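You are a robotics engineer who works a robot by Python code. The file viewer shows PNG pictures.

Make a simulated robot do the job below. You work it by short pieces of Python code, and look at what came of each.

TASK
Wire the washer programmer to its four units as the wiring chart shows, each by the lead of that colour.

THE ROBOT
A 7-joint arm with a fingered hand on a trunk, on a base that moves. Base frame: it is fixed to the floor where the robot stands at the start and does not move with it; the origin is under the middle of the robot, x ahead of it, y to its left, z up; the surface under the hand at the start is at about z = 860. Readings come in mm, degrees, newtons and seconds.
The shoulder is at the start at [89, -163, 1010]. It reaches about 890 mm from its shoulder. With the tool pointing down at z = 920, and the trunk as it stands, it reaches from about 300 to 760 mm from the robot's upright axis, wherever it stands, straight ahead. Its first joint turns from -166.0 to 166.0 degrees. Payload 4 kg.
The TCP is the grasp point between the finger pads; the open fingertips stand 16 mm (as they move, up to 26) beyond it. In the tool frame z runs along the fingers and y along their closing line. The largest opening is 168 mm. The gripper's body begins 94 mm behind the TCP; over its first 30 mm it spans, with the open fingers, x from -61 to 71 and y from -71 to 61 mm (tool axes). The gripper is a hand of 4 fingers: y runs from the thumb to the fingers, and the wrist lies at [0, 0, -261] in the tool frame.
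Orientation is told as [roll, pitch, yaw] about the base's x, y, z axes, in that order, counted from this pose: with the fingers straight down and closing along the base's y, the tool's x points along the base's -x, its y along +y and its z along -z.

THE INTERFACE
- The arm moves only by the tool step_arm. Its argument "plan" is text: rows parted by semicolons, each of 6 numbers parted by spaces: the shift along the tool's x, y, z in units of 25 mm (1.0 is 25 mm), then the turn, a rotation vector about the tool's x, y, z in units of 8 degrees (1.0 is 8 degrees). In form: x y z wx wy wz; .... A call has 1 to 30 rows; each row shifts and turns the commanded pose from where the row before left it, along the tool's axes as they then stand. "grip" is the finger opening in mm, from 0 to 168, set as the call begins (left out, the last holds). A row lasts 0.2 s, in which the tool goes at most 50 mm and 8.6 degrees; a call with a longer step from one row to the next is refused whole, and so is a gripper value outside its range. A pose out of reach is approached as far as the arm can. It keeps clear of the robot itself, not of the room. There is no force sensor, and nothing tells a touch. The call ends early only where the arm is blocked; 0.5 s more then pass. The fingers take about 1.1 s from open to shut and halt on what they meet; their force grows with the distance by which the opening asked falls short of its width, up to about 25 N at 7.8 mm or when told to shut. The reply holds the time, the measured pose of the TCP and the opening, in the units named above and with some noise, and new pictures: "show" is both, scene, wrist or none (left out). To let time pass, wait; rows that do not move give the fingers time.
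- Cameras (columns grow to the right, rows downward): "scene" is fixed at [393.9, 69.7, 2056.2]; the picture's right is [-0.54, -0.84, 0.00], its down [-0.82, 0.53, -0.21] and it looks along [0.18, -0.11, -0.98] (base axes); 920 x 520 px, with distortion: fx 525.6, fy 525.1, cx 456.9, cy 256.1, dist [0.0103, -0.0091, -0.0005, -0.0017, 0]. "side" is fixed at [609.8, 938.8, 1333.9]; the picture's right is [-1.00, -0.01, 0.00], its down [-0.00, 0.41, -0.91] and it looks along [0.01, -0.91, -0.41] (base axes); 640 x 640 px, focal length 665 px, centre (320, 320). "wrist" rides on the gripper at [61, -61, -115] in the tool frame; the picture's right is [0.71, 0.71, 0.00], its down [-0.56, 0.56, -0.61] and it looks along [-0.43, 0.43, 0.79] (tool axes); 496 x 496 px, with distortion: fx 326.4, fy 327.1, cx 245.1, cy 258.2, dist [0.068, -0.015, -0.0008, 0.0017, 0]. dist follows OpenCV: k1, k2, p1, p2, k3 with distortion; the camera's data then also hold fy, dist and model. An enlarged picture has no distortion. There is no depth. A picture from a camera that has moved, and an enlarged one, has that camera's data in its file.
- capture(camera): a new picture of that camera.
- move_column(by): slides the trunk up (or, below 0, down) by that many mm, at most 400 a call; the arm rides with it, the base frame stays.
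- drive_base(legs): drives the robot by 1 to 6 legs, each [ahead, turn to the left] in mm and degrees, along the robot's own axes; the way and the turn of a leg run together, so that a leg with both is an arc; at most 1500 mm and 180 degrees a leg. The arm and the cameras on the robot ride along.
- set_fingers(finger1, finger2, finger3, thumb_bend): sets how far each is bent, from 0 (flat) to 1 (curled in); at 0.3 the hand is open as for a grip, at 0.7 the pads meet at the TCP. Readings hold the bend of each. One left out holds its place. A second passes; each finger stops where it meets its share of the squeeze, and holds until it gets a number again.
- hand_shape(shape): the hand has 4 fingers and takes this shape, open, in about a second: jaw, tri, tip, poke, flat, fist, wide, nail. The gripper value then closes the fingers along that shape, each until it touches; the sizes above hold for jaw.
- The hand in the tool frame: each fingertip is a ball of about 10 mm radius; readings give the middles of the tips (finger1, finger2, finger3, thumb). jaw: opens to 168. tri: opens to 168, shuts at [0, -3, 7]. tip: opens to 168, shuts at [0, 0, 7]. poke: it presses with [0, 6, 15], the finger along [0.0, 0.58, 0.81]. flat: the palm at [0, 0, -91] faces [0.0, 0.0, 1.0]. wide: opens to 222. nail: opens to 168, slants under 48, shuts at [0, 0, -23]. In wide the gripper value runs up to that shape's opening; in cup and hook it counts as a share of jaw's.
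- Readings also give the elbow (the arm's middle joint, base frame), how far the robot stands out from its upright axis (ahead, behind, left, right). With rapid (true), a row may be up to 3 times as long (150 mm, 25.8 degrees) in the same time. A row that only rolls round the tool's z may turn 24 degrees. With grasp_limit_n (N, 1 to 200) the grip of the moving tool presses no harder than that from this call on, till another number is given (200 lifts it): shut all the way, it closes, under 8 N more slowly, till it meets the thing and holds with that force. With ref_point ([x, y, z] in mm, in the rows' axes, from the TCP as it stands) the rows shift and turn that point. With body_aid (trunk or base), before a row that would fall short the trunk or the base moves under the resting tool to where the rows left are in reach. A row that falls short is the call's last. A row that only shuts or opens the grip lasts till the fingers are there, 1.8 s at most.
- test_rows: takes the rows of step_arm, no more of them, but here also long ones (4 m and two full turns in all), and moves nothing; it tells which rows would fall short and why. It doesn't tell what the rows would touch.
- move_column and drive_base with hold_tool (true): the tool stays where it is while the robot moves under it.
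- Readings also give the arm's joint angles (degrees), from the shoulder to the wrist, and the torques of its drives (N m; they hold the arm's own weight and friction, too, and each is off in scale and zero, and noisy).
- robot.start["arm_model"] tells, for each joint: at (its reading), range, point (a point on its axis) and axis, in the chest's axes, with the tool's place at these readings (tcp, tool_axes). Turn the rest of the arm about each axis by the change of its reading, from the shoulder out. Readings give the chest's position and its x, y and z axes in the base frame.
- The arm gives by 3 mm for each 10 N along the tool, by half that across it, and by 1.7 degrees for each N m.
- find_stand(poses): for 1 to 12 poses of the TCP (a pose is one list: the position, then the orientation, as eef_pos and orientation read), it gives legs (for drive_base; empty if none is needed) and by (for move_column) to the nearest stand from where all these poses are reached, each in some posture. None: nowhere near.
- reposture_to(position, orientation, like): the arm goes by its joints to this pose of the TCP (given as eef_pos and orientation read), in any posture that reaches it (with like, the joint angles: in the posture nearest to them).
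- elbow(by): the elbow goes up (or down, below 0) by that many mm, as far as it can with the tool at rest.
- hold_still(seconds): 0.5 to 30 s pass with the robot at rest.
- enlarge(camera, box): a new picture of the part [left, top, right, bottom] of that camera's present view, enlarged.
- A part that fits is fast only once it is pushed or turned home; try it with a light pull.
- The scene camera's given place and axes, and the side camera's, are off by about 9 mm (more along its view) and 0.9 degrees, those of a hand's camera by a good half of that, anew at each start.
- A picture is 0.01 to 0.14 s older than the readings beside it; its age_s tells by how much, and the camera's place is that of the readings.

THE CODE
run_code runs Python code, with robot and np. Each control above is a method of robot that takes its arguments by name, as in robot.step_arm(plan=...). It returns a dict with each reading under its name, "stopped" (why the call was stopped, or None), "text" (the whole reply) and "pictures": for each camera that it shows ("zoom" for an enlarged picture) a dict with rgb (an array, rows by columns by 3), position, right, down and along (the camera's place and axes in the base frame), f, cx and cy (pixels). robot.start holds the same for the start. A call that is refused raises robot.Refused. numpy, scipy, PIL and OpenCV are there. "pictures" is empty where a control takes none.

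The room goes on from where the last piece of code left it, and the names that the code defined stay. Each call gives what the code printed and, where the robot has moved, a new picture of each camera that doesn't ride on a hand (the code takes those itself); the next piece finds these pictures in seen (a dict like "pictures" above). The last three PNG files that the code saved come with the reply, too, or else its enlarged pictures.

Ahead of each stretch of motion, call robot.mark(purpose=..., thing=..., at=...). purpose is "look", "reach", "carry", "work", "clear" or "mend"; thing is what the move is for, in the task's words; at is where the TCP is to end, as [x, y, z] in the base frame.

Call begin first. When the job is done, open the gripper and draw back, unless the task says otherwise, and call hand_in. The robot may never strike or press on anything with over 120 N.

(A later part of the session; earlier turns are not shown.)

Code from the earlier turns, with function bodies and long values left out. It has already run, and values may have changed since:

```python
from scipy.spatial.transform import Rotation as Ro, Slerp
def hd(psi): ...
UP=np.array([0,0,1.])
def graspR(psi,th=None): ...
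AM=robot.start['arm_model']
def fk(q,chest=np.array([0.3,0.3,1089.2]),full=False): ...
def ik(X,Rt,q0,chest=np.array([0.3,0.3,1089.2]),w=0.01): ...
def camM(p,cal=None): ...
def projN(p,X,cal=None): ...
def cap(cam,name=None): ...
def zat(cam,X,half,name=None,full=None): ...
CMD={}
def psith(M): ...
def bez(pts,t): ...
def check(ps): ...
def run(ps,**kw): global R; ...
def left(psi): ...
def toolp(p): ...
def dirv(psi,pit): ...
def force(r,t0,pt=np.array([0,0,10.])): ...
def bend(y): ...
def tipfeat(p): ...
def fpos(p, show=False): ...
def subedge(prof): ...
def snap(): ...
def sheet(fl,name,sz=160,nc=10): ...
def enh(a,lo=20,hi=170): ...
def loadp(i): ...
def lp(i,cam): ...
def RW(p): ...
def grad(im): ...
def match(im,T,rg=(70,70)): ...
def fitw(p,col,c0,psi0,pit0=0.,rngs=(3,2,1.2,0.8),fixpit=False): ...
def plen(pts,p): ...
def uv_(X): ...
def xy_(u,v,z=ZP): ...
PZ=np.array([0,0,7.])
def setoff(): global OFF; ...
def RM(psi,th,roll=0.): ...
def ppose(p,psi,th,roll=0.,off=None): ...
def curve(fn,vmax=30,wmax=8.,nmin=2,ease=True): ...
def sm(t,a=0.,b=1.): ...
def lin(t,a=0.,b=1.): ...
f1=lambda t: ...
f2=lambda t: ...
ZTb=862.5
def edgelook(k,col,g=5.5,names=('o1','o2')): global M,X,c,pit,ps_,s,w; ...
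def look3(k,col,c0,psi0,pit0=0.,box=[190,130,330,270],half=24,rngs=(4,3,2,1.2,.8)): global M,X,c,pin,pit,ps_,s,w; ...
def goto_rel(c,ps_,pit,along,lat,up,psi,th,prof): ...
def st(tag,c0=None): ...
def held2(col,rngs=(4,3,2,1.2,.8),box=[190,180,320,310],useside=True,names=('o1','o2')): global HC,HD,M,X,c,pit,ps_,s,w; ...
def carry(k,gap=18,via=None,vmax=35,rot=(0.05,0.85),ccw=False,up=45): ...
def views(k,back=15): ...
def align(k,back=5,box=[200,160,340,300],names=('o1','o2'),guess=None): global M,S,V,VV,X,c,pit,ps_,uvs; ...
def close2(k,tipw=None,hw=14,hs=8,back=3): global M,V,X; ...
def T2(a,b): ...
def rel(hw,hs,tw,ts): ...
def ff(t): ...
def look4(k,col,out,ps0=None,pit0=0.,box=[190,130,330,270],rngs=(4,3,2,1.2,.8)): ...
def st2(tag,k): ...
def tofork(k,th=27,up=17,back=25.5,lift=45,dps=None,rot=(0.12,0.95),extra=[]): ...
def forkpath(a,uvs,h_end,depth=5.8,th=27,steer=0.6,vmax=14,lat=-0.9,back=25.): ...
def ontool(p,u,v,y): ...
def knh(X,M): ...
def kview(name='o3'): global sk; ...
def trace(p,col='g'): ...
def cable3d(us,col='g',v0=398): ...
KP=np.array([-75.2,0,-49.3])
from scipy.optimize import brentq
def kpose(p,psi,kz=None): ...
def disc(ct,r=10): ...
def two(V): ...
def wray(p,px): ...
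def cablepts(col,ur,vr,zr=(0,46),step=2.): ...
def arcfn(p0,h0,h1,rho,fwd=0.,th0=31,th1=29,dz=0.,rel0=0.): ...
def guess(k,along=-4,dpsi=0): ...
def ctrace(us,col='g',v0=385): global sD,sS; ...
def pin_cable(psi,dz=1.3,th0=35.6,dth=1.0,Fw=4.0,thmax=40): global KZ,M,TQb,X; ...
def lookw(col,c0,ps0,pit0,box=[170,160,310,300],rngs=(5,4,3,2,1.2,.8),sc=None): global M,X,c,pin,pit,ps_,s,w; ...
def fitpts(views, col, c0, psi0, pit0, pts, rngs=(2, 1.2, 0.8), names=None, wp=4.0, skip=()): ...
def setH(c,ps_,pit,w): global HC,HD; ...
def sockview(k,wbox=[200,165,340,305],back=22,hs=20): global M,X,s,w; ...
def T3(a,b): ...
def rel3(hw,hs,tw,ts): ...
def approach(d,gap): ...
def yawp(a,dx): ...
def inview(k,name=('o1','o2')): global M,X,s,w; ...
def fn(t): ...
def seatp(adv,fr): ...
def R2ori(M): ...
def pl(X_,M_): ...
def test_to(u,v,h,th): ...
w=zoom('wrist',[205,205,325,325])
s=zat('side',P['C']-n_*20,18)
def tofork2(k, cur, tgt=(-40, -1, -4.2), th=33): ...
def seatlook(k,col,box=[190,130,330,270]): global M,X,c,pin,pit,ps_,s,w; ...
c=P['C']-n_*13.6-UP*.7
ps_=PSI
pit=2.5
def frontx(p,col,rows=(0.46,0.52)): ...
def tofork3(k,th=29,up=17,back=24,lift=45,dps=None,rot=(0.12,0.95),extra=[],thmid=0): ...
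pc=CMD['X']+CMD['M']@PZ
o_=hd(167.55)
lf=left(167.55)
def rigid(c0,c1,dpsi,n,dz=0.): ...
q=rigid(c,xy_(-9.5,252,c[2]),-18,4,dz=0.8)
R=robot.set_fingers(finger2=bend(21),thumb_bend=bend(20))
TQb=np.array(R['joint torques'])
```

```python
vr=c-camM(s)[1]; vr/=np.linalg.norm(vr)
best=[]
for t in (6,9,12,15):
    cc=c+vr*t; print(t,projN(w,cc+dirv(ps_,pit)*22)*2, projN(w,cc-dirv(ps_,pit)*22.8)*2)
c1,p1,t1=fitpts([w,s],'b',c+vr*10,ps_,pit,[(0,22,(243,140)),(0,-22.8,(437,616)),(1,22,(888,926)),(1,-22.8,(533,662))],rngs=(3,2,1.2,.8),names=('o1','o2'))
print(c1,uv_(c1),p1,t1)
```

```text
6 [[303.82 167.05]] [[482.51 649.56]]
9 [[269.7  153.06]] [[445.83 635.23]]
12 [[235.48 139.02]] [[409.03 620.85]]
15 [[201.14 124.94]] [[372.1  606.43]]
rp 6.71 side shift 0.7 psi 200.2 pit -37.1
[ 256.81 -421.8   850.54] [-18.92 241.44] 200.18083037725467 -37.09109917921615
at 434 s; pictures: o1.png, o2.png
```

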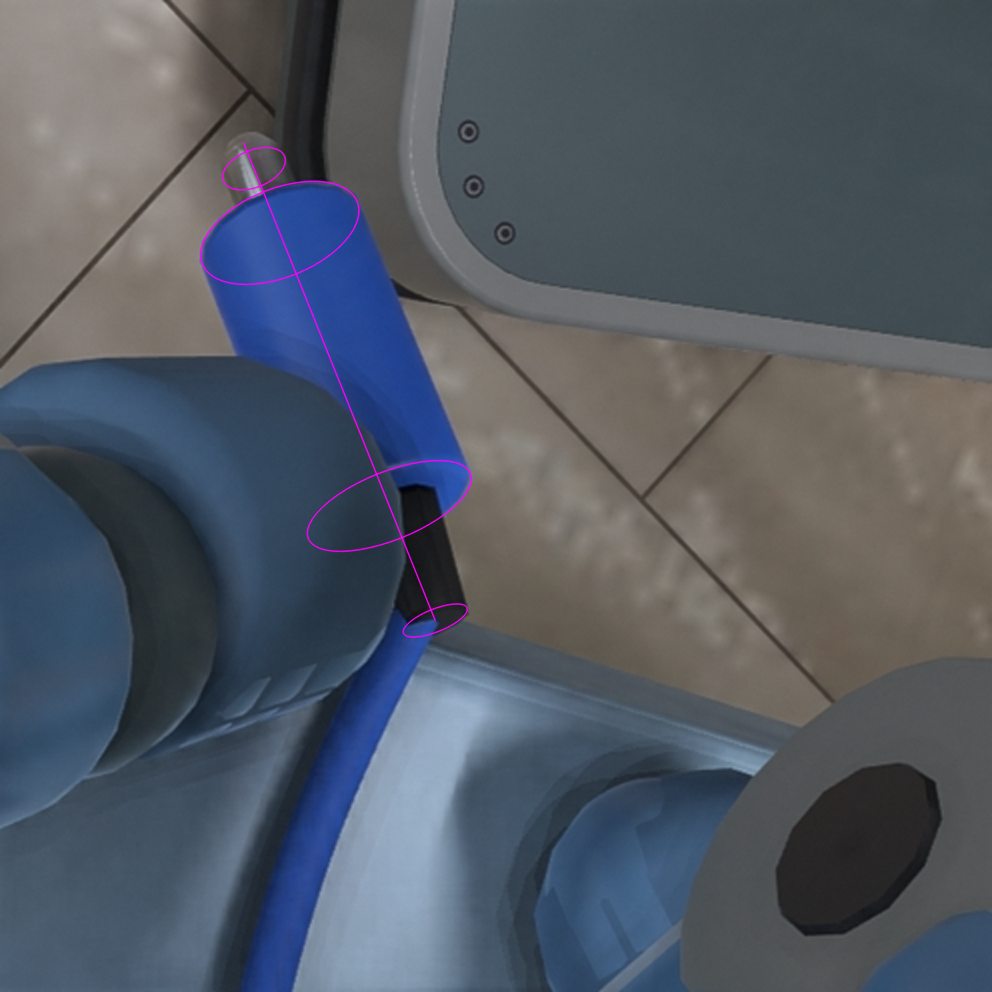

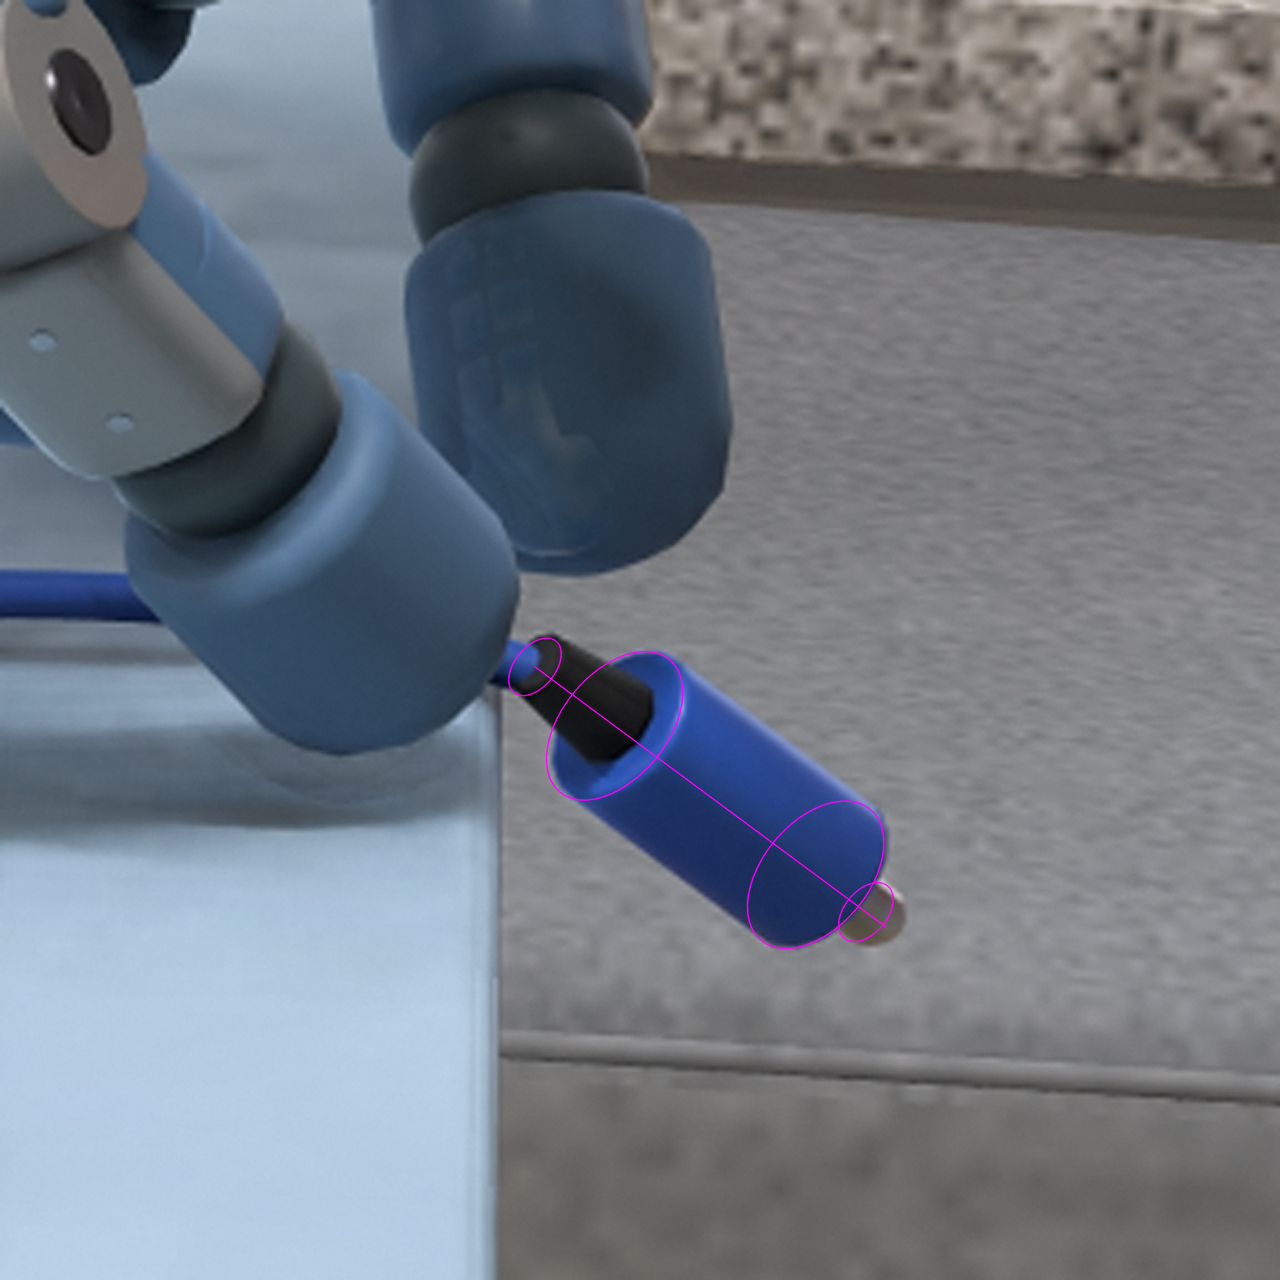

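```python
c,ps_,pit=c1,p1,t1
def gframe(dv,roll,t=37,yaw=10):
    o_=hd(167.55); lf=left(167.55); cc=np.sin(np.radians(roll))
    def yv(a): return a*o_-np.sqrt(max(0,1-a*a-cc*cc))*lf-cc*UP
    a=brentq(lambda a: yv(a)@dv+np.sin(np.radians(yaw)),-0.8,0.8); y=yv(a)
    dp=dv-(dv@y)*y; dp/=np.linalg.norm(dp); e2=np.cross(dp,y); t=np.radians(t)
    return np.column_stack([np.cos(t)*dp-np.sin(t)*e2,y,np.sin(t)*dp+np.cos(t)*e2])
def slerp_path(ctrl,M1,vmax=25,wmax=8,rot=(0,1)):
    pc=CMD['X']+CMD['M']@PZ; sl=Slerp([0,1],Ro.from_matrix([CMD['M'],M1]))
    def fn(t):
        Mi=sl(np.clip((t-rot[0])/(rot[1]-rot[0]),0,1)).as_matrix(); return (bez([pc]+list(ctrl),t)-Mi@PZ,Mi)
    return curve(fn,vmax=vmax,wmax=wmax)
X,M=toolp(cap('wrist')); OFF=CMD['X']-X; print(OFF)
dv=dirv(ps_,pit)
for roll in (8,15,22):
  for t in (37,42):
    Mg=gframe(dv,roll,t); pg=c-dv*2-Mg[:,1]*2; ph=pg-Mg[:,2]*25
    q=slerp_path([CMD['X']+CMD['M']@PZ+UP*10,ph+OFF+UP*8,ph+OFF],Mg); q2=[(pg+OFF-Mg@PZ,Mg)]
    f=lambda p:(np.round(uv_(pg+Mg@(np.array(p)-PZ)),1).tolist(),round((pg+Mg@(np.array(p)-PZ))[2]-ZTb,1))
    print(roll,t,np.round(psith(Mg)),'thumb',f([0,-24,7]),'f2',f([0,24,7]),'f3',f([-24,0,-24.7]),'kn',f(KP),len(q),check(q+q2).split('\n')[0])
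```

```text
[ 1.29  1.01 -0.85]
8 37 [-179.   -3.] thumb ([-11.5, 217.3], np.float64(-7.1)) f2 ([-22.7, 263.5], np.float64(-13.8)) f3 ([3.5, 250.1], np.float64(22.1)) kn ([51.0, 265.5], np.float64(49.1)) 8 would fall short: row 4, 5, 6, 7, 8, 9 (row 4: the arm would meet the robot's body; short by 5.0 mm and 6.0 degrees; another posture of the arm reaches the last pose; with body_aid the robot looks for a place from which the rows are in reach)
8 42 [-179.    2.] thumb ([-11.5, 217.3], np.float64(-7.1)) f2 ([-22.7, 263.5], np.float64(-13.8)) f3 ([6.3, 250.4], np.float64(20.1)) kn ([56.1, 265.8], np.float64(42.7)) 7 would fall short: row 4, 5, 6, 7, 8 (row 4: the arm would meet the robot's body; short by 6.0 mm and 7.0 degrees; another posture of the arm reaches the last pose; with body_aid the robot looks for a place from which the rows are in reach)
15 37 [175.  -6.] thumb ([-14.4, 217.4], np.float64(-4.0)) f2 ([-20.3, 263.4], np.float64(-16.4)) f3 ([2.0, 251.7], np.float64(22.6)) kn ([49.0, 265.5], np.float64(51.4)) 8 would fall short: row 3, 4, 5, 6, 7, 8, 9 (row 3: the arm would meet the robot's body; short by 2.0 mm and 3.0 degrees; another posture of the arm reaches the last pose; with body_aid the robot looks for a place from which the rows are in reach)
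15 42 [175.  -1.] thumb ([-14.4, 217.4], np.float64(-4.0)) f2 ([-20.3, 263.4], np.float64(-16.4)) f3 ([4.9, 251.6], np.float64(20.8)) kn ([54.4, 264.6], np.float64(45.3)) 7 would fall short: row 3, 4, 5, 6, 7 (row 3: the arm would meet the robot's body; short by 2.0 mm and 4.0 degrees; another posture of the arm reaches the last pose; with body_aid the robot looks for a place from which the rows are in reach)
22 37 [167. -11.] thumb ([-17.6, 218.2], np.float64(-1.0)) f2 ([-17.5, 262.7], np.float64(-19.0)) f3 ([0.6, 253.7], np.float64(22.8)) kn ([46.7, 266.0], np.float64(53.5)) 8 would fall short: row 3, 4, 5, 6, 7, 8 (row 3: the arm would meet the robot's body; short by 3.0 mm and 5.0 degrees; another posture of the arm reaches the last pose; with body_aid the robot looks for a place from which the rows are in reach)
22 42 [167.  -5.] thumb ([-17.6, 218.2], np.float64(-1.0)) f2 ([-17.5, 262.7], np.float64(-19.0)) f3 ([3.6, 253.0], np.float64(21.2)) kn ([52.4, 263.8], np.float64(48.1)) 7 would fall short: row 3, 4, 5, 6, 7 (row 3: the arm would meet the robot's body; short by 4.0 mm and 6.0 degrees; another posture of the arm reaches the last pose; with body_aid the robot looks for a place from which the rows are in reach)
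at 434 s; pictures: scene, side
```

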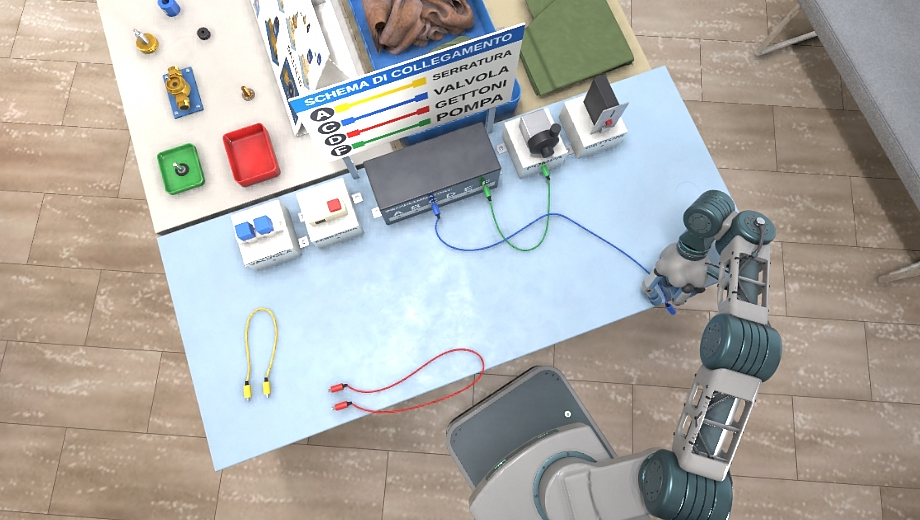

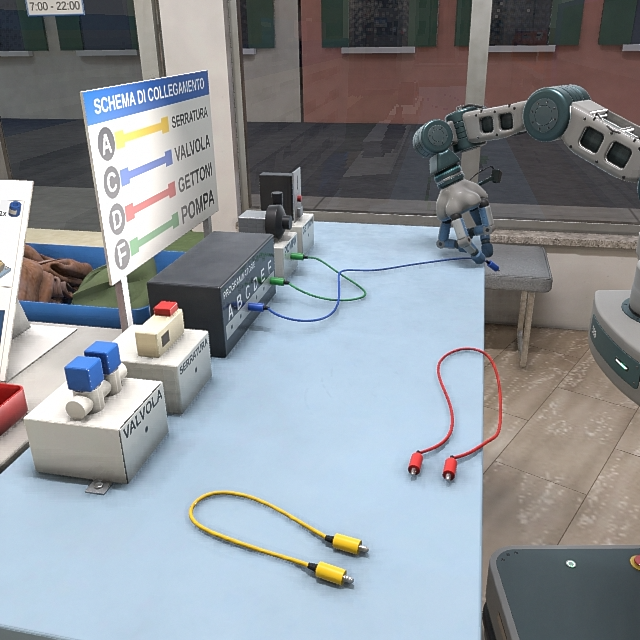

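```python
robot.mark(purpose='reach',thing='second plug of the blue lead, hanging at the table edge',at=(c+UP*7).round().tolist())
Mg=gframe(dv,15,39); pg=c-dv*2-Mg[:,1]*2; ph=pg-Mg[:,2]*25
pc=CMD['X']+CMD['M']@PZ; M1=Slerp([0,1],Ro.from_matrix([CMD['M'],Mg]))(0.17).as_matrix()
run([(CMD['X']+UP*5,CMD['M']),(pc+UP*12+hd(167)*4-M1@PZ,M1)])
R=robot.elbow(by=120); print(R['text'])
q=slerp_path([ph+OFF+UP*10,ph+OFF],Mg); q2=[(pg+OFF-Mg@PZ,Mg)]; print(len(q),check(q+q2).split('\n')[0])
```

```text
t 435.4 pos [278.8, -415.8, 892.9] err [-0.87, -0.62, -0.52] [-0.13, 0.31, -0.27] q [119.9, -72.3, 62.4, 45.3, -69.5, 100.0, -39.1] stopped None
clock: 435.8
eef_pos: [278.8, -415.8, 892.8]
orientation: [-1.8, 23.2, -27.9]
finger_gap: 51.8
shape: fingers
bend: [1.0, 0.64, 0.71, 0.65]
fingertips: [[-24.2, 0.0, -52.8], [-0.5, 22.2, 6.1], [-24.1, -0.3, -24.7], [-0.2, -19.2, 7.5]]
joint angles: [119.8, -72.2, 62.4, 45.4, -69.5, 100.0, -39.2]
joint torques: [-0.31, 0.23, -16.31, -4.22, -0.19, 0.69, 0.06]
elbow: [163.2, -330.8, 1171.2]
out of reach, approached as far as the arm can: row 1
trunk travel left (down, up): [-566.0, 24.0]
robot x, y, heading: [18.4, 1.5, -0.0]
stands out: [415.0, 255.0, 267.0, 540.0]
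chest position: [16.2, -0.1, 1082.2]
chest axes: [[1.0, -0.0001, 0.0], [0.0001, 1.0, 0.0002], [0.0, -0.0002, 1.0]]
6 would fall short: row 2, 3, 4, 5, 6, 7 (row 2: the arm would meet the robot's body; short by 5.0 mm and 5.0 degrees; another posture of the arm reaches the last pose; with body_aid the robot looks for a place from which the rows are in reach)
at 436 s; pictures: scene, side
```

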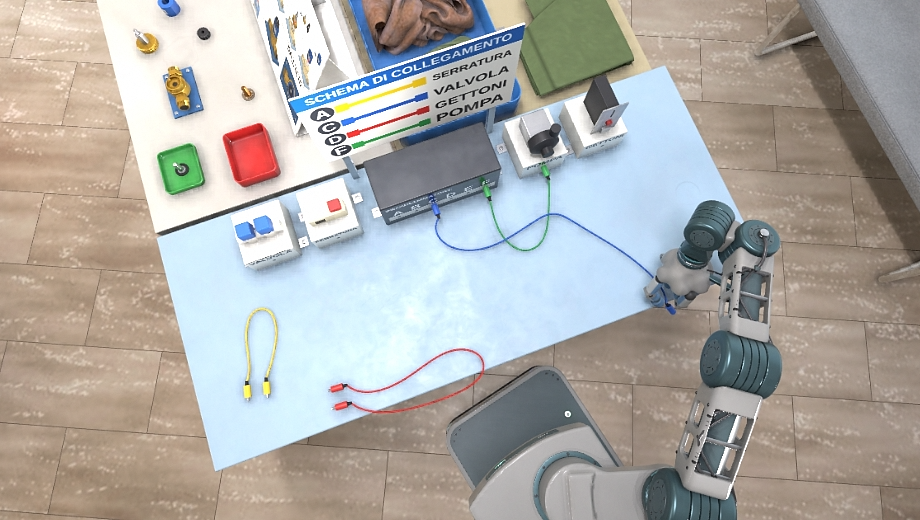

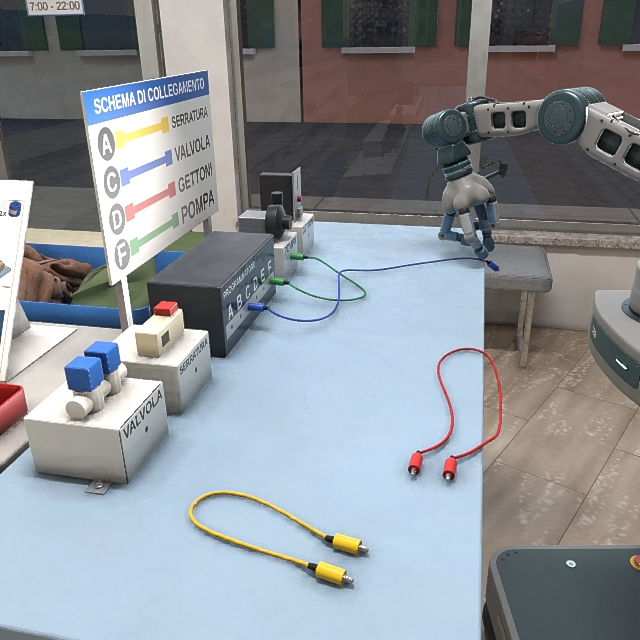

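```python
print(np.round(AM['axis'],2)); print(np.round(AM['point'])); print(AM['at'])
q0=np.array(R['joint angles']); Xl,Ml=fk(q0)[:2]
def jac(q):
    X0,M0=fk(q)[:2]; J=[]
    for i in range(7):
        dq=q.copy(); dq[i]+=1e-3; X1,M1=fk(dq)[:2]; J.append(np.r_[(X1-X0)/1e-3,Ro.from_matrix(M1@M0.T).as_rotvec()*300/1e-3])
    return np.array(J).T
for sg in (1,-1):
    q=q0.copy(); pv=None
    for i in range(61):
        J=jac(q); nv=np.linalg.svd(J)[2][-1]
        if pv is None: nv=nv*np.sign(nv[0])*sg
        elif nv@pv<0: nv=-nv
        pv=nv; q=q+nv*5
        for _ in range(2):
            X1,M1=fk(q)[:2]; q=q+np.linalg.pinv(jac(q))@np.r_[Xl-X1,Ro.from_matrix(Ml@M1.T).as_rotvec()*300]
        if i%6==5: print(sg,q.round())
for sh in (80,120,160):
    S=np.array([sh,0,0.]); qq=[(CMD['X']+S*t,CMD['M']) for t in (.25,.5,.75,1)]+[(X_+S,M_) for X_,M_ in slerp_path([ph+OFF+UP*10,ph+OFF],Mg)+[(pg+OFF-Mg@PZ,Mg)]]
    print(sh,check(qq).split('\n')[0][:90])
```

```text
[[ 0.   -0.   -1.  ]
 [ 0.   -0.   -1.  ]
 [ 0.79  0.61 -0.  ]
 [ 0.79  0.61 -0.  ]
 [ 0.    0.   -1.  ]
 [ 0.44  0.9  -0.  ]
 [ 0.   -0.   -1.  ]]
[[  60.    0. -160.]
 [  90. -163.  -80.]
 [  90. -163.    0.]
 [ 106. -185.  263.]
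 [ 235. -352.  299.]
 [ 302. -385.  299.]
 [ 302. -385.  229.]]
[79.79, -27.4, -1.94, 91.95, -26.58, 90.0, -115.81]
1 [128. -83.  64.  40. -50. 101. -57.]
1 [135. -92.  69.  30. -32. 105. -74.]
1 [139. -97.  79.  11. -19. 113. -86.]
1 [135. -94.  91. -12. -12. 124. -92.]
1 [124. -83. 101. -32. -10. 134. -95.]
1 [110. -68. 110. -50.  -9. 143. -97.]
1 [  94.  -49.  117.  -64.  -10.  149. -101.]
1 [  78.  -27.  121.  -73.  -12.  153. -106.]
1 [  61.   -4.  123.  -77.  -14.  154. -112.]
1 [  45.   20.  122.  -76.  -17.  152. -117.]
-1 [111. -61.  62.  49. -89. 100. -21.]
-1 [ 101.  -50.   61.   53. -107.  101.   -4.]
-1 [  90.  -37.   60.   58. -125.  104.   12.]
-1 [  77.  -21.   58.   67. -139.  109.   25.]
-1 [  61.    1.   56.   74. -144.  115.   25.]
-1 [  45.   24.   56.   72. -141.  117.   15.]
-1 [  32.   43.   58.   64. -133.  115.    1.]
-1 [  20.   59.   61.   54. -121.  113.  -16.]
-1 [  10.   72.   65.   44. -108.  111.  -34.]
-1 [ -0.  83.  69.  34. -92. 110. -52.]
80 would fall short: row 8, 9, 10 (row 8: the arm would meet the robot's body; short by 3.0 m
120 would fall short: row 9, 10, 11 (row 9: joint 4, 5 at its end (1 is at the shoulder); shor
160 would fall short: row 9, 10, 11 (row 9: joint 4, 5 at its end (1 is at the shoulder); shor
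at 436 s; pictures: scene, side
```

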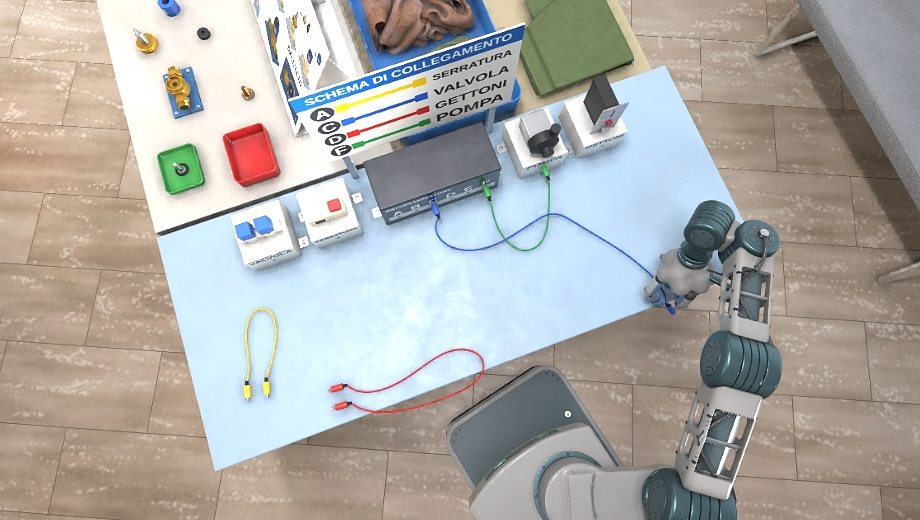

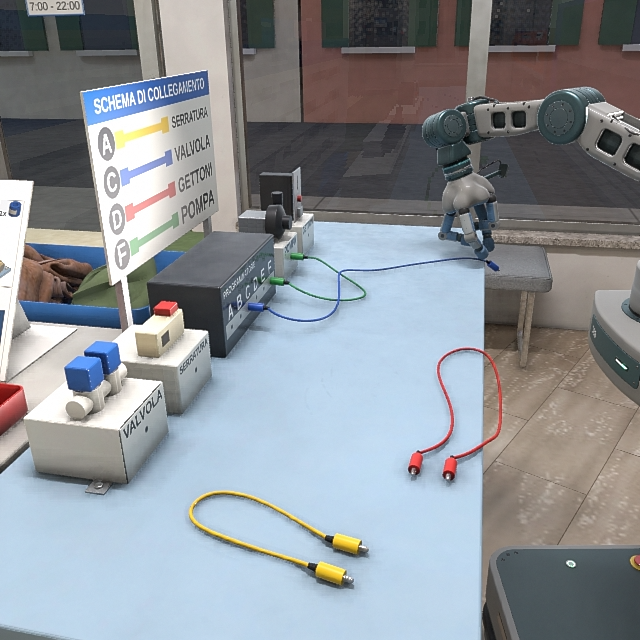

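```python
base=np.array([18.4,1.5,-6.]); q0=np.array(R['joint angles'])
X1=CMD['X']+UP*55; qa,e=ik(X1-base,CMD['M'],q0); print(qa.round(),e)
Xh=ph+OFF-Mg@PZ+UP*60
for g in ([100,-60,20,110,10,70,-110],[80,-40,20,110,10,70,-110],[60,-20,20,110,10,70,-110]):
    qb,e=ik(Xh-base,Mg,np.array(g,float)); print(qb.round(),round(e,2))
    L=[fk(qa+(qb-qa)*t)[:2] for t in np.linspace(0,1,7)]
    print([(np.round(uv_(X_+base+M_@PZ)).tolist(),round((X_+base+M_@PZ)[2]-ZTb),round(knh(X_+base,M_)[2]-ZTb)) for X_,M_ in L])
```

```text
[114. -65.  50.  56. -64. 101. -46.] 0.0015068059839022337
[ 110.  -73.    3.  126.   14.   39. -132.] 0.0
[([-1.0, 253.0], 79, 92), ([19.0, 297.0], 84, 102), ([37.0, 322.0], 84, 111), ([45.0, 328.0], 80, 118), ([41.0, 315.0], 74, 122), ([19.0, 287.0], 70, 123), ([-19.0, 248.0], 73, 122)]
[  95.  -54.   -5.  134.   12.   38. -135.] 0.0
[([-1.0, 253.0], 79, 92), ([22.0, 295.0], 88, 106), ([41.0, 318.0], 91, 119), ([51.0, 323.0], 88, 127), ([45.0, 310.0], 81, 130), ([22.0, 283.0], 75, 128), ([-19.0, 248.0], 73, 122)]
[  80.  -30.  -11.  140.   10.   37. -142.] 0.0
[([-1.0, 253.0], 79, 92), ([23.0, 288.0], 91, 110), ([44.0, 307.0], 97, 126), ([56.0, 309.0], 95, 136), ([51.0, 297.0], 89, 139), ([26.0, 274.0], 80, 134), ([-19.0, 248.0], 73, 122)]
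at 436 s; pictures: none, as the robot has not moved
```

```python
run([(CMD['X']+UP*15,CMD['M']),(CMD['X']+UP*45,CMD['M'])])
Xh=ph+OFF-Mg@PZ+UP*50
qb,e=ik(Xh-base,Mg,np.array([95,-55,0,130,12,40,-130.])); print(qb.round(),e)
R=robot.reposture_to(position=[float(v) for v in Xh],orientation=[float(v) for v in R2ori(Mg)],like=[float(v) for v in qb]); print(R['text'])
CMD['X'],CMD['M']=Xh.copy(),Mg.copy()
X,M=toolp(cap('wrist')); print('OFF',CMD['X']-X,np.degrees(Ro.from_matrix(M@Mg.T).as_rotvec()))
R=robot.set_fingers(finger2=bend(24),thumb_bend=bend(23))
look3('b2','b',c,ps_,pit,box=[170,130,310,270],rngs=(4,3,2,1.2,.8))
```

```text
t 436.7 pos [279.6, -416.2, 937.3] err [-0.07, -1.02, -1.12] [-0.13, 0.31, -0.27] q [114.6, -66.5, 52.2, 54.7, -65.8, 100.4, -43.4] stopped None
[  97.  -57.   -2.  134.   12.   35. -134.] 0.00028959829044615336
clock: 439.4
eef_pos: [258.2, -414.3, 931.2]
orientation: [-15.1, -3.7, -4.2]
finger_gap: 51.8
shape: fingers
bend: [1.0, 0.64, 0.71, 0.65]
fingertips: [[-24.2, 0.0, -52.8], [-0.5, 22.2, 6.1], [-24.1, -0.3, -24.7], [-0.2, -19.2, 7.5]]
joint angles: [97.9, -58.4, -1.8, 133.6, 12.5, 35.8, -133.2]
joint torques: [0.05, 0.03, -7.0, -4.71, 0.57, -0.51, 0.05]
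elbow: [76.1, -181.2, 1345.4]
trunk travel left (down, up): [-566.0, 24.0]
robot x, y, heading: [18.4, 1.5, -0.0]
stands out: [334.0, 255.0, 267.0, 472.0]
chest position: [17.0, 1.0, 1082.7]
chest axes: [[1.0, -0.0001, 0.0], [0.0001, 1.0, 0.0002], [0.0, -0.0002, 1.0]]
OFF [-0.37  0.47 -0.8 ] [-0.02 -0.02 -0.22]
edges [('wrist', 'body', 100), ('wrist', 'boot', 31), ('side', 'body', 96), ('side', 'boot', 36)] med res 0.083 rp 6.69
c [ 257.28 -421.02  850.8 ] uv [-18.62 242.31] psi 199.9 pit -37.2 pinch along -47.9 left -4.1 up 58.5 pinch uv [-18.4  247.28] z 63.9 [-0.2, 24.0, 7.5] [-0.2, -24.2, 7.1]
at 440 s; pictures: scene, side, o1.png, o2.png
```

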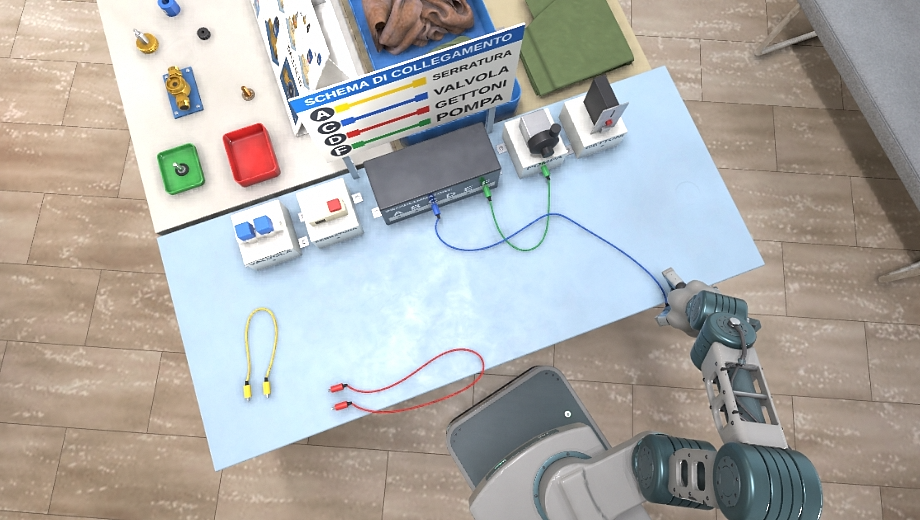

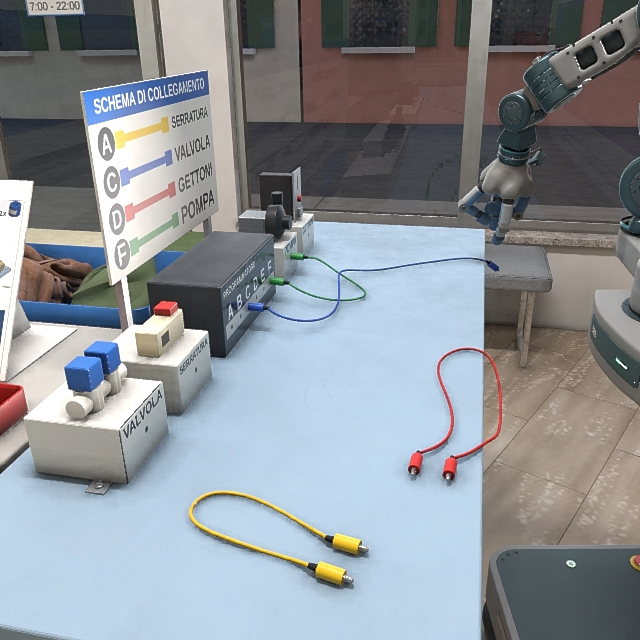

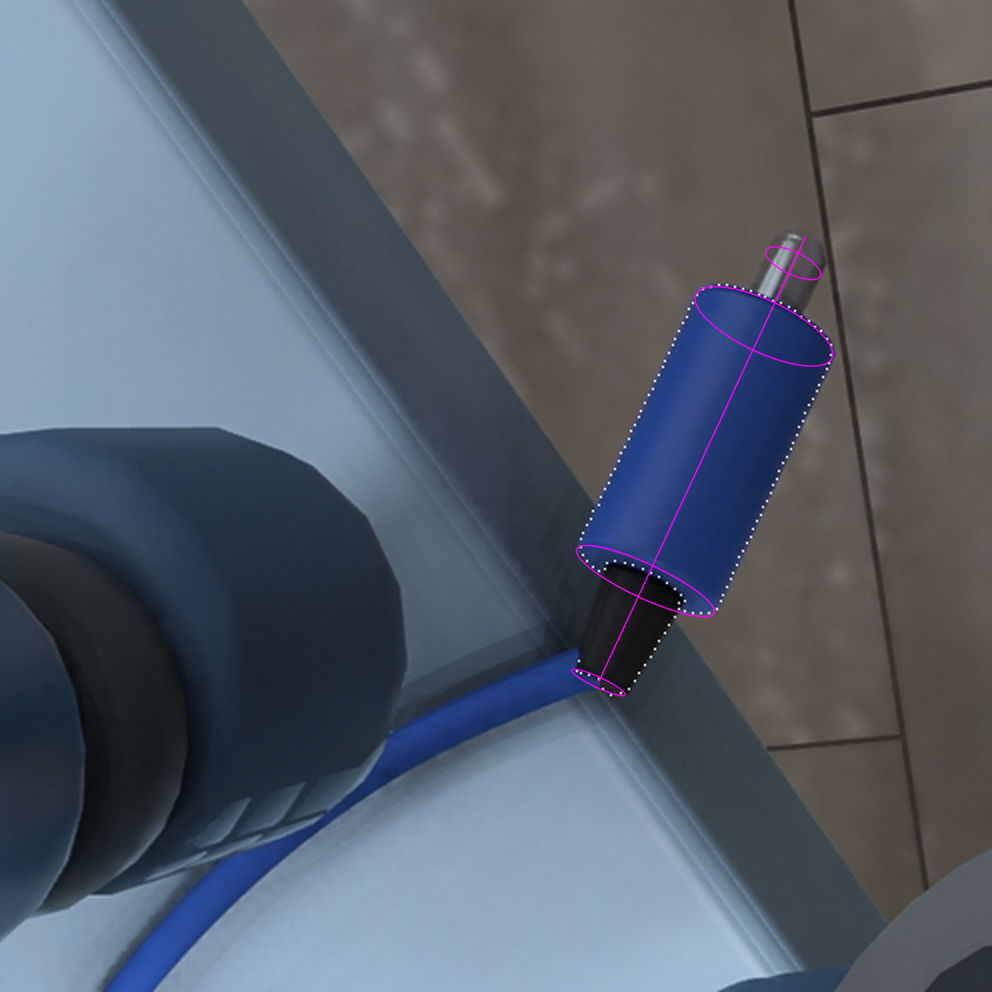

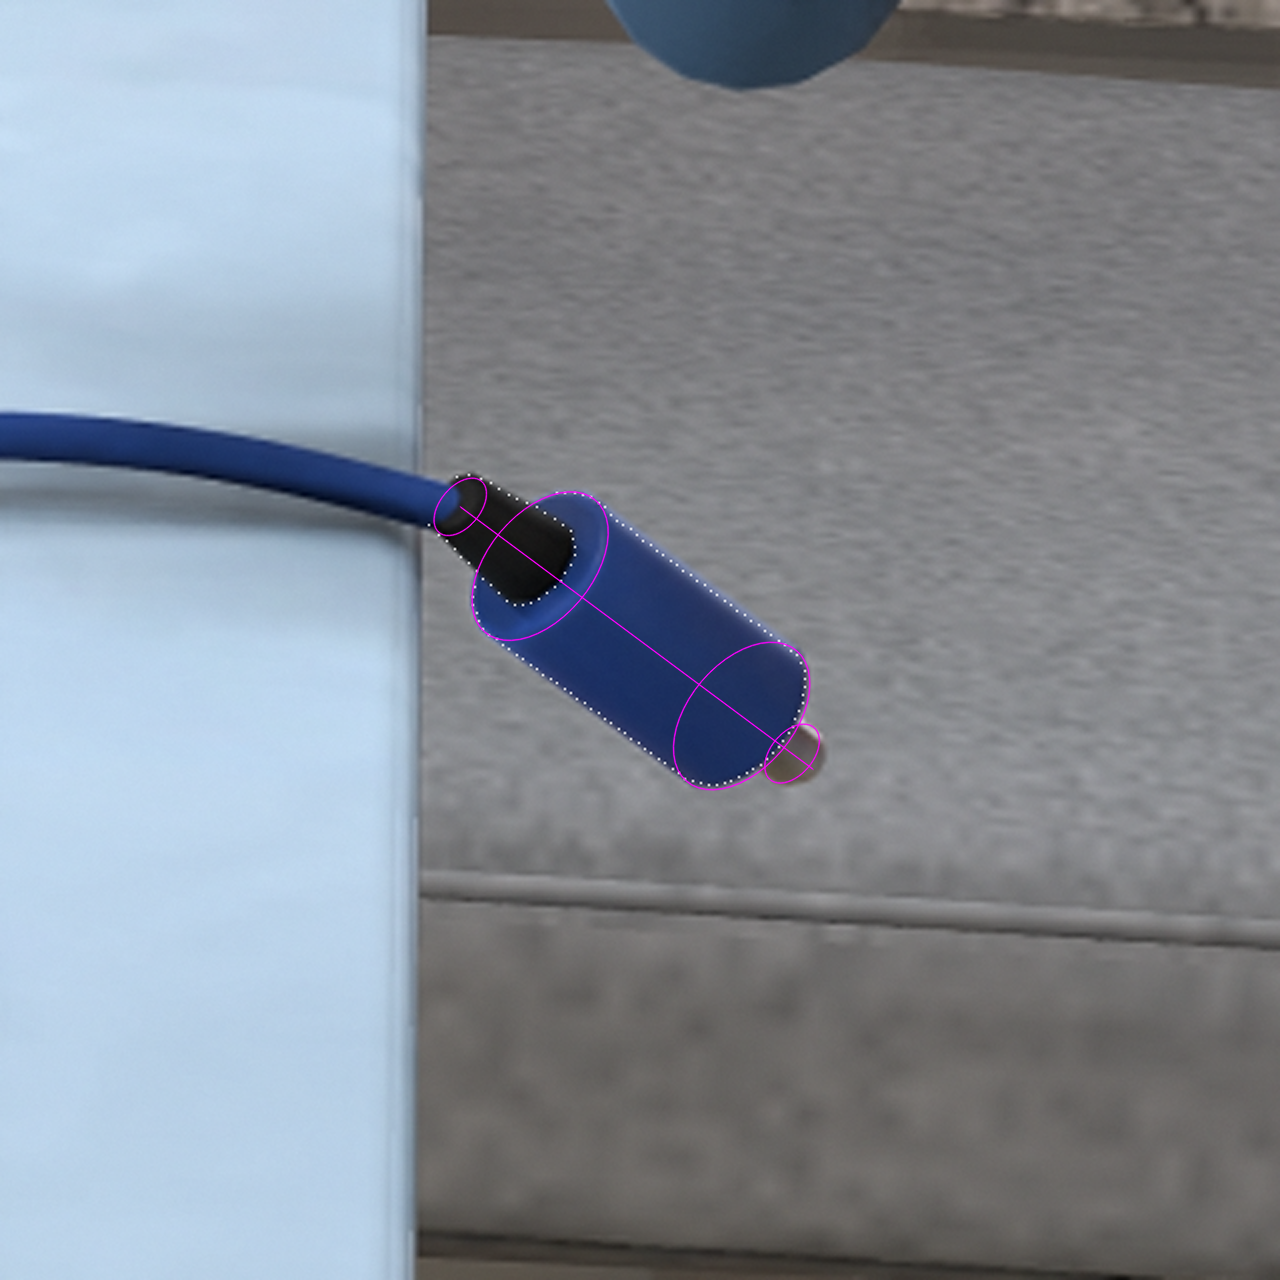

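```python
OFF=CMD['X']-X; dv=dirv(ps_,pit); pg=c-dv*2-Mg[:,1]*1.5; ph=pg-Mg[:,2]*25
q=slerp_path([ph+OFF,pg+OFF],Mg,vmax=22); print(len(q),check(q).split('\n')[0])
run(q); TQb=np.array(R['joint torques'])
def reltool():
    hc=M.T@(c-X)-PZ; h=M.T@dirv(ps_,pit); nz=np.cross(h,[0,1,0]); nz/=np.linalg.norm(nz); al=hc@h
    k=hc-h*((hc[0]*h[0]+hc[2]*h[2])/(h[0]**2+h[2]**2))
    print('centre ahead of pinch %.1f, axis beyond pinch line %.1f, lateral %.1f, yaw %.1f tilt %.1f'%((hc-k)@h,hc@nz,k[1],-np.degrees(np.arcsin(h[1])),np.degrees(np.arctan2(h[2],h[0])))); return hc,h,nz
look3('b2','b',c,ps_,pit,box=[180,170,330,320],rngs=(3,2,1.2,.8)); hc,h_,nz=reltool()
```

```text
5 every row is in reach
t 441.8 pos [257.4, -418.7, 858.5] err [-0.66, 0.74, 0.23] [-0.07, 0.01, -0.07] q [97.3, -56.1, 12.3, 137.3, 10.2, 18.0, -130.7] stopped None
edges [('wrist', 'body', 110), ('wrist', 'boot', 20), ('side', 'body', 21), ('side', 'boot', 35)] med res 0.047 rp 6.68
c [ 257.91 -420.92  851.31] uv [-18.03 242.54] psi 200.4 pit -37.2 pinch along -2.6 left 0.9 up 0.3 pinch uv [-15.95 242.84] z -9.3 [-0.2, 24.0, 7.5] [-0.2, -24.2, 7.1]
centre ahead of pinch 2.8, axis beyond pinch line -0.1, lateral 0.9, yaw 10.2 tilt 39.1
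at 442 s; pictures: scene, side, o1.png, o2.png
```

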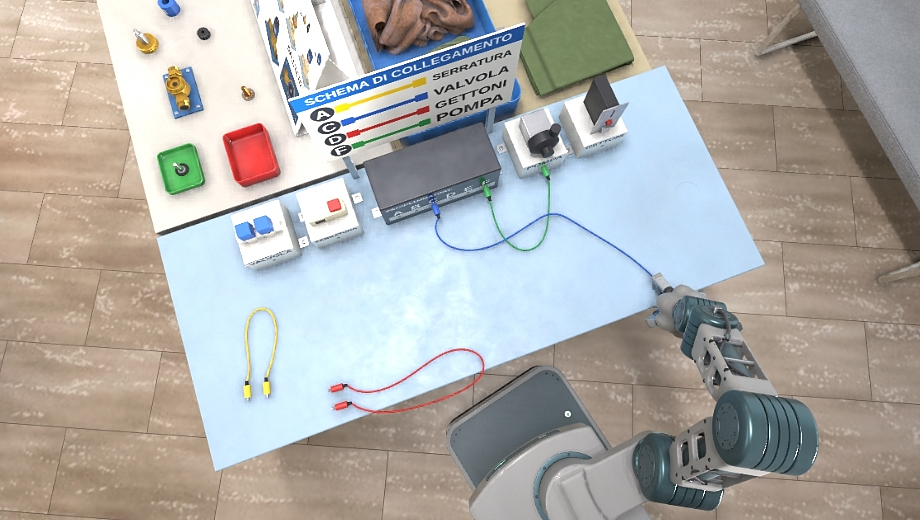

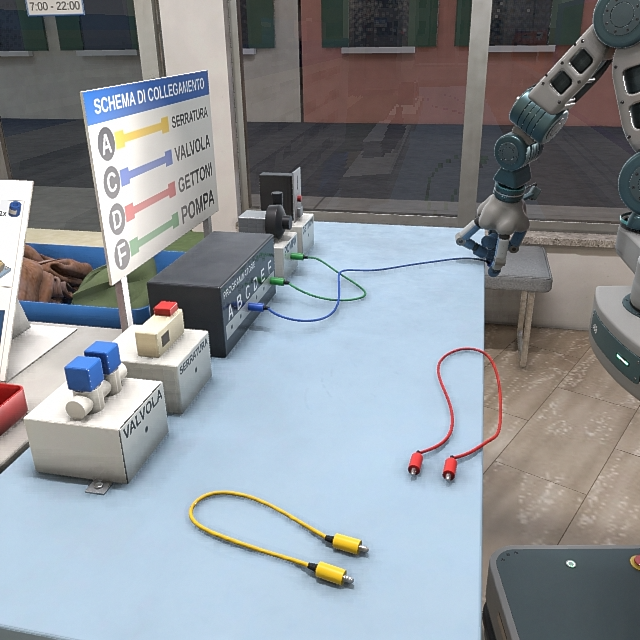

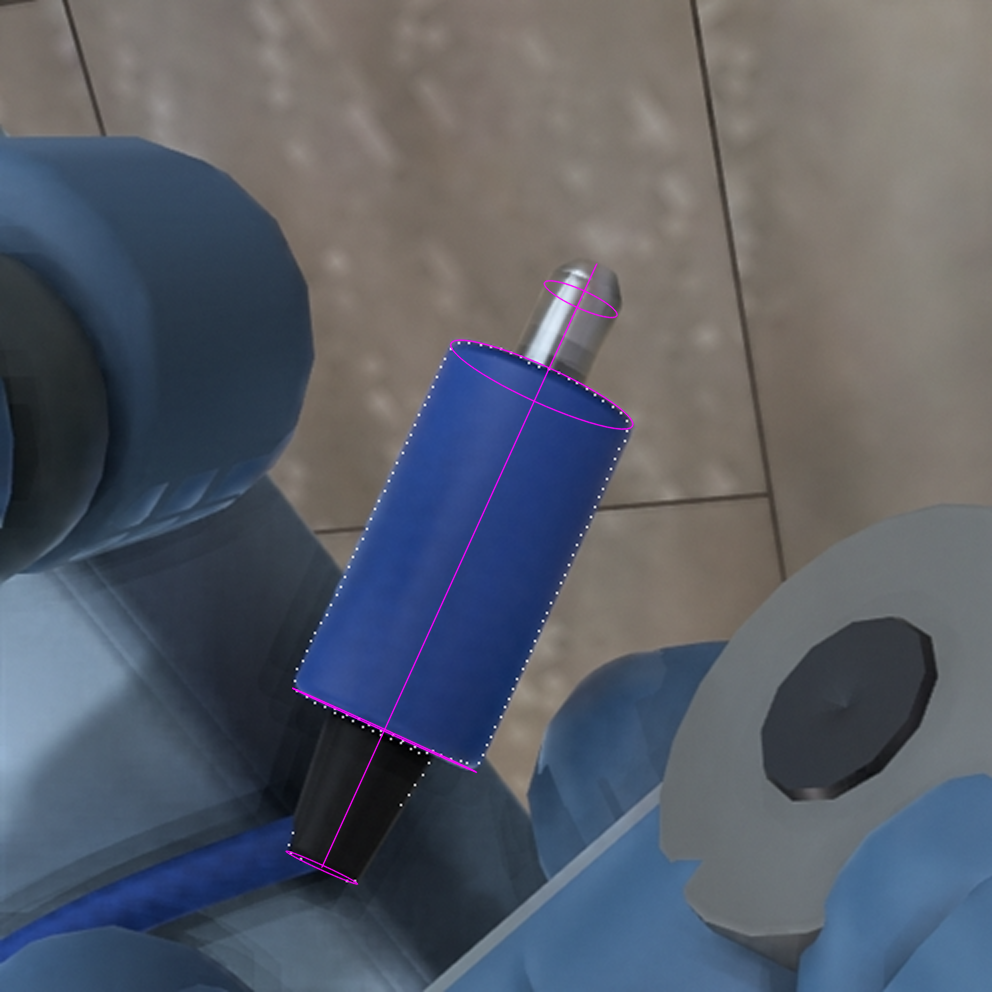

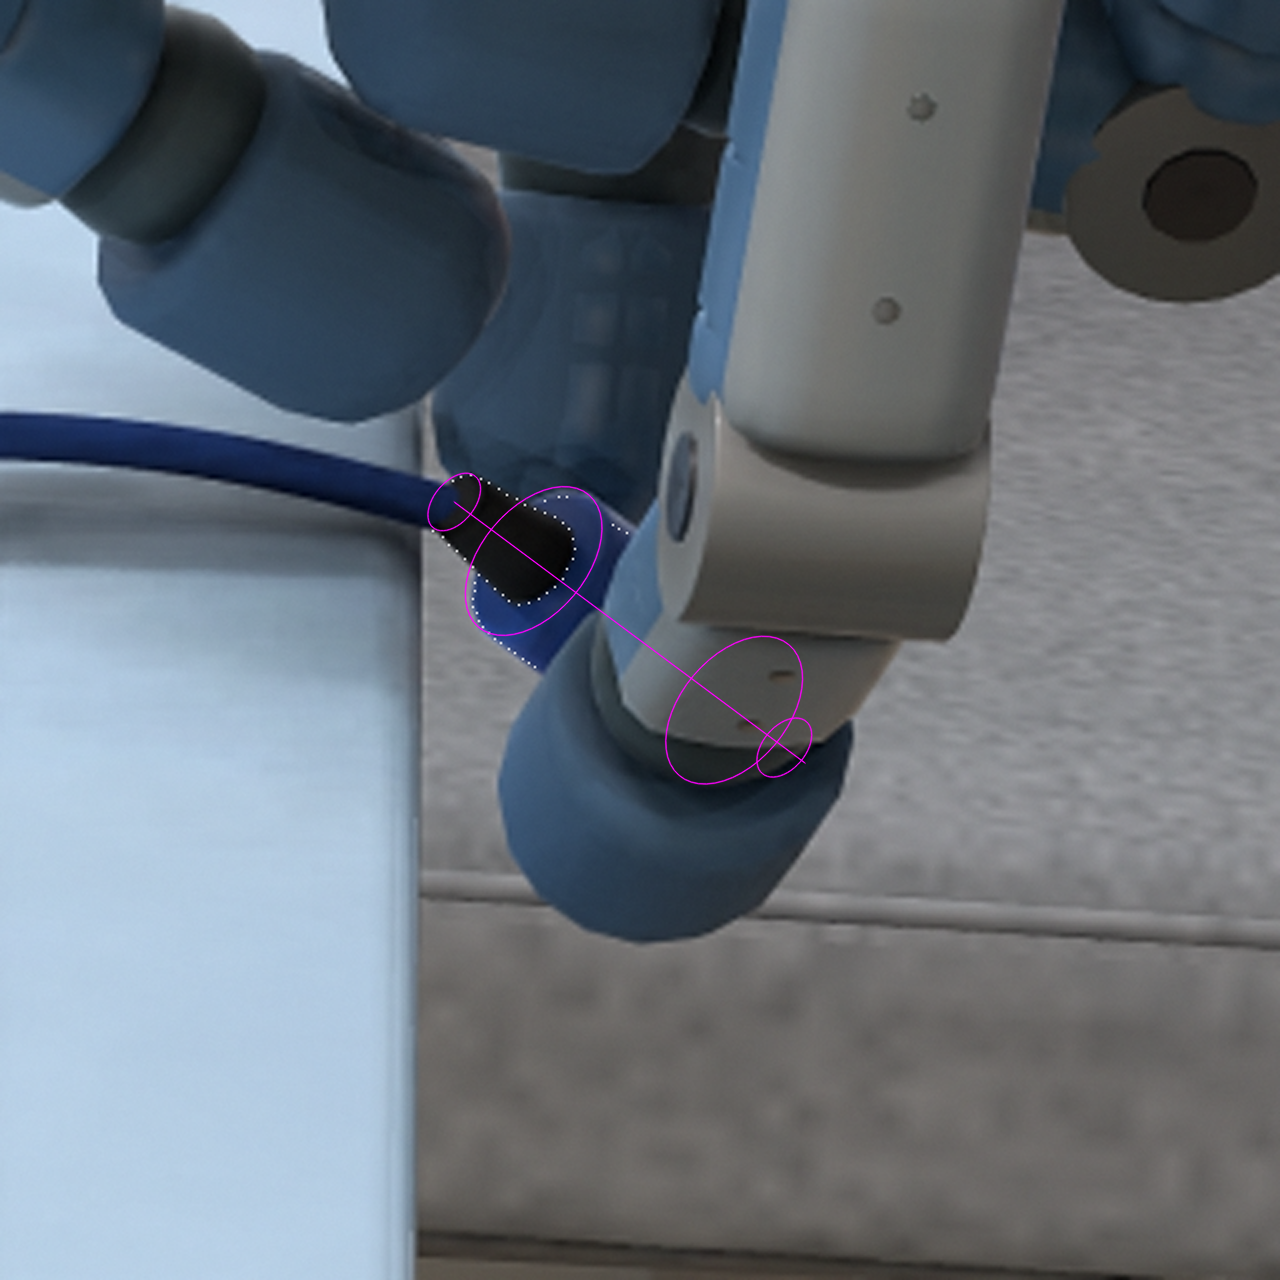

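```python
R=robot.set_fingers(finger2=0.72,thumb_bend=0.70); print(R['fingertips'],R['bend'],force(R,TQb))
HC=M.T@(c-X)+[0,2,0.5]; HD=M.T@dirv(ps_,pit)
held2('b',box=[190,175,330,315],useside=False,names=('o1',)); s=zat('side',c,24,'o2')
```

```text
[[-24.2, 0.0, -52.8], [-0.3, 19.4, 9.3], [-24.1, -0.3, -24.7], [0.5, -8.2, 6.7]] [1.0, 0.64, 0.71, 0.7] [ 0.  -0.5 -0.5]
edges [('wrist', 'body', 80), ('wrist', 'boot', 21)] med res 0.081 rp 6.59
HC [1.74 5.74 8.36] HD [ 0.68 -0.28  0.67] grip behind centre 1.3 depth -0.9 lat 0.4 yaw rel 16.5 tilt rel 44.5 c [ 258.73 -415.77  850.37] psi -149.4 pit -38.3
at 443 s; pictures: scene, side, o1.png, o2.png
```

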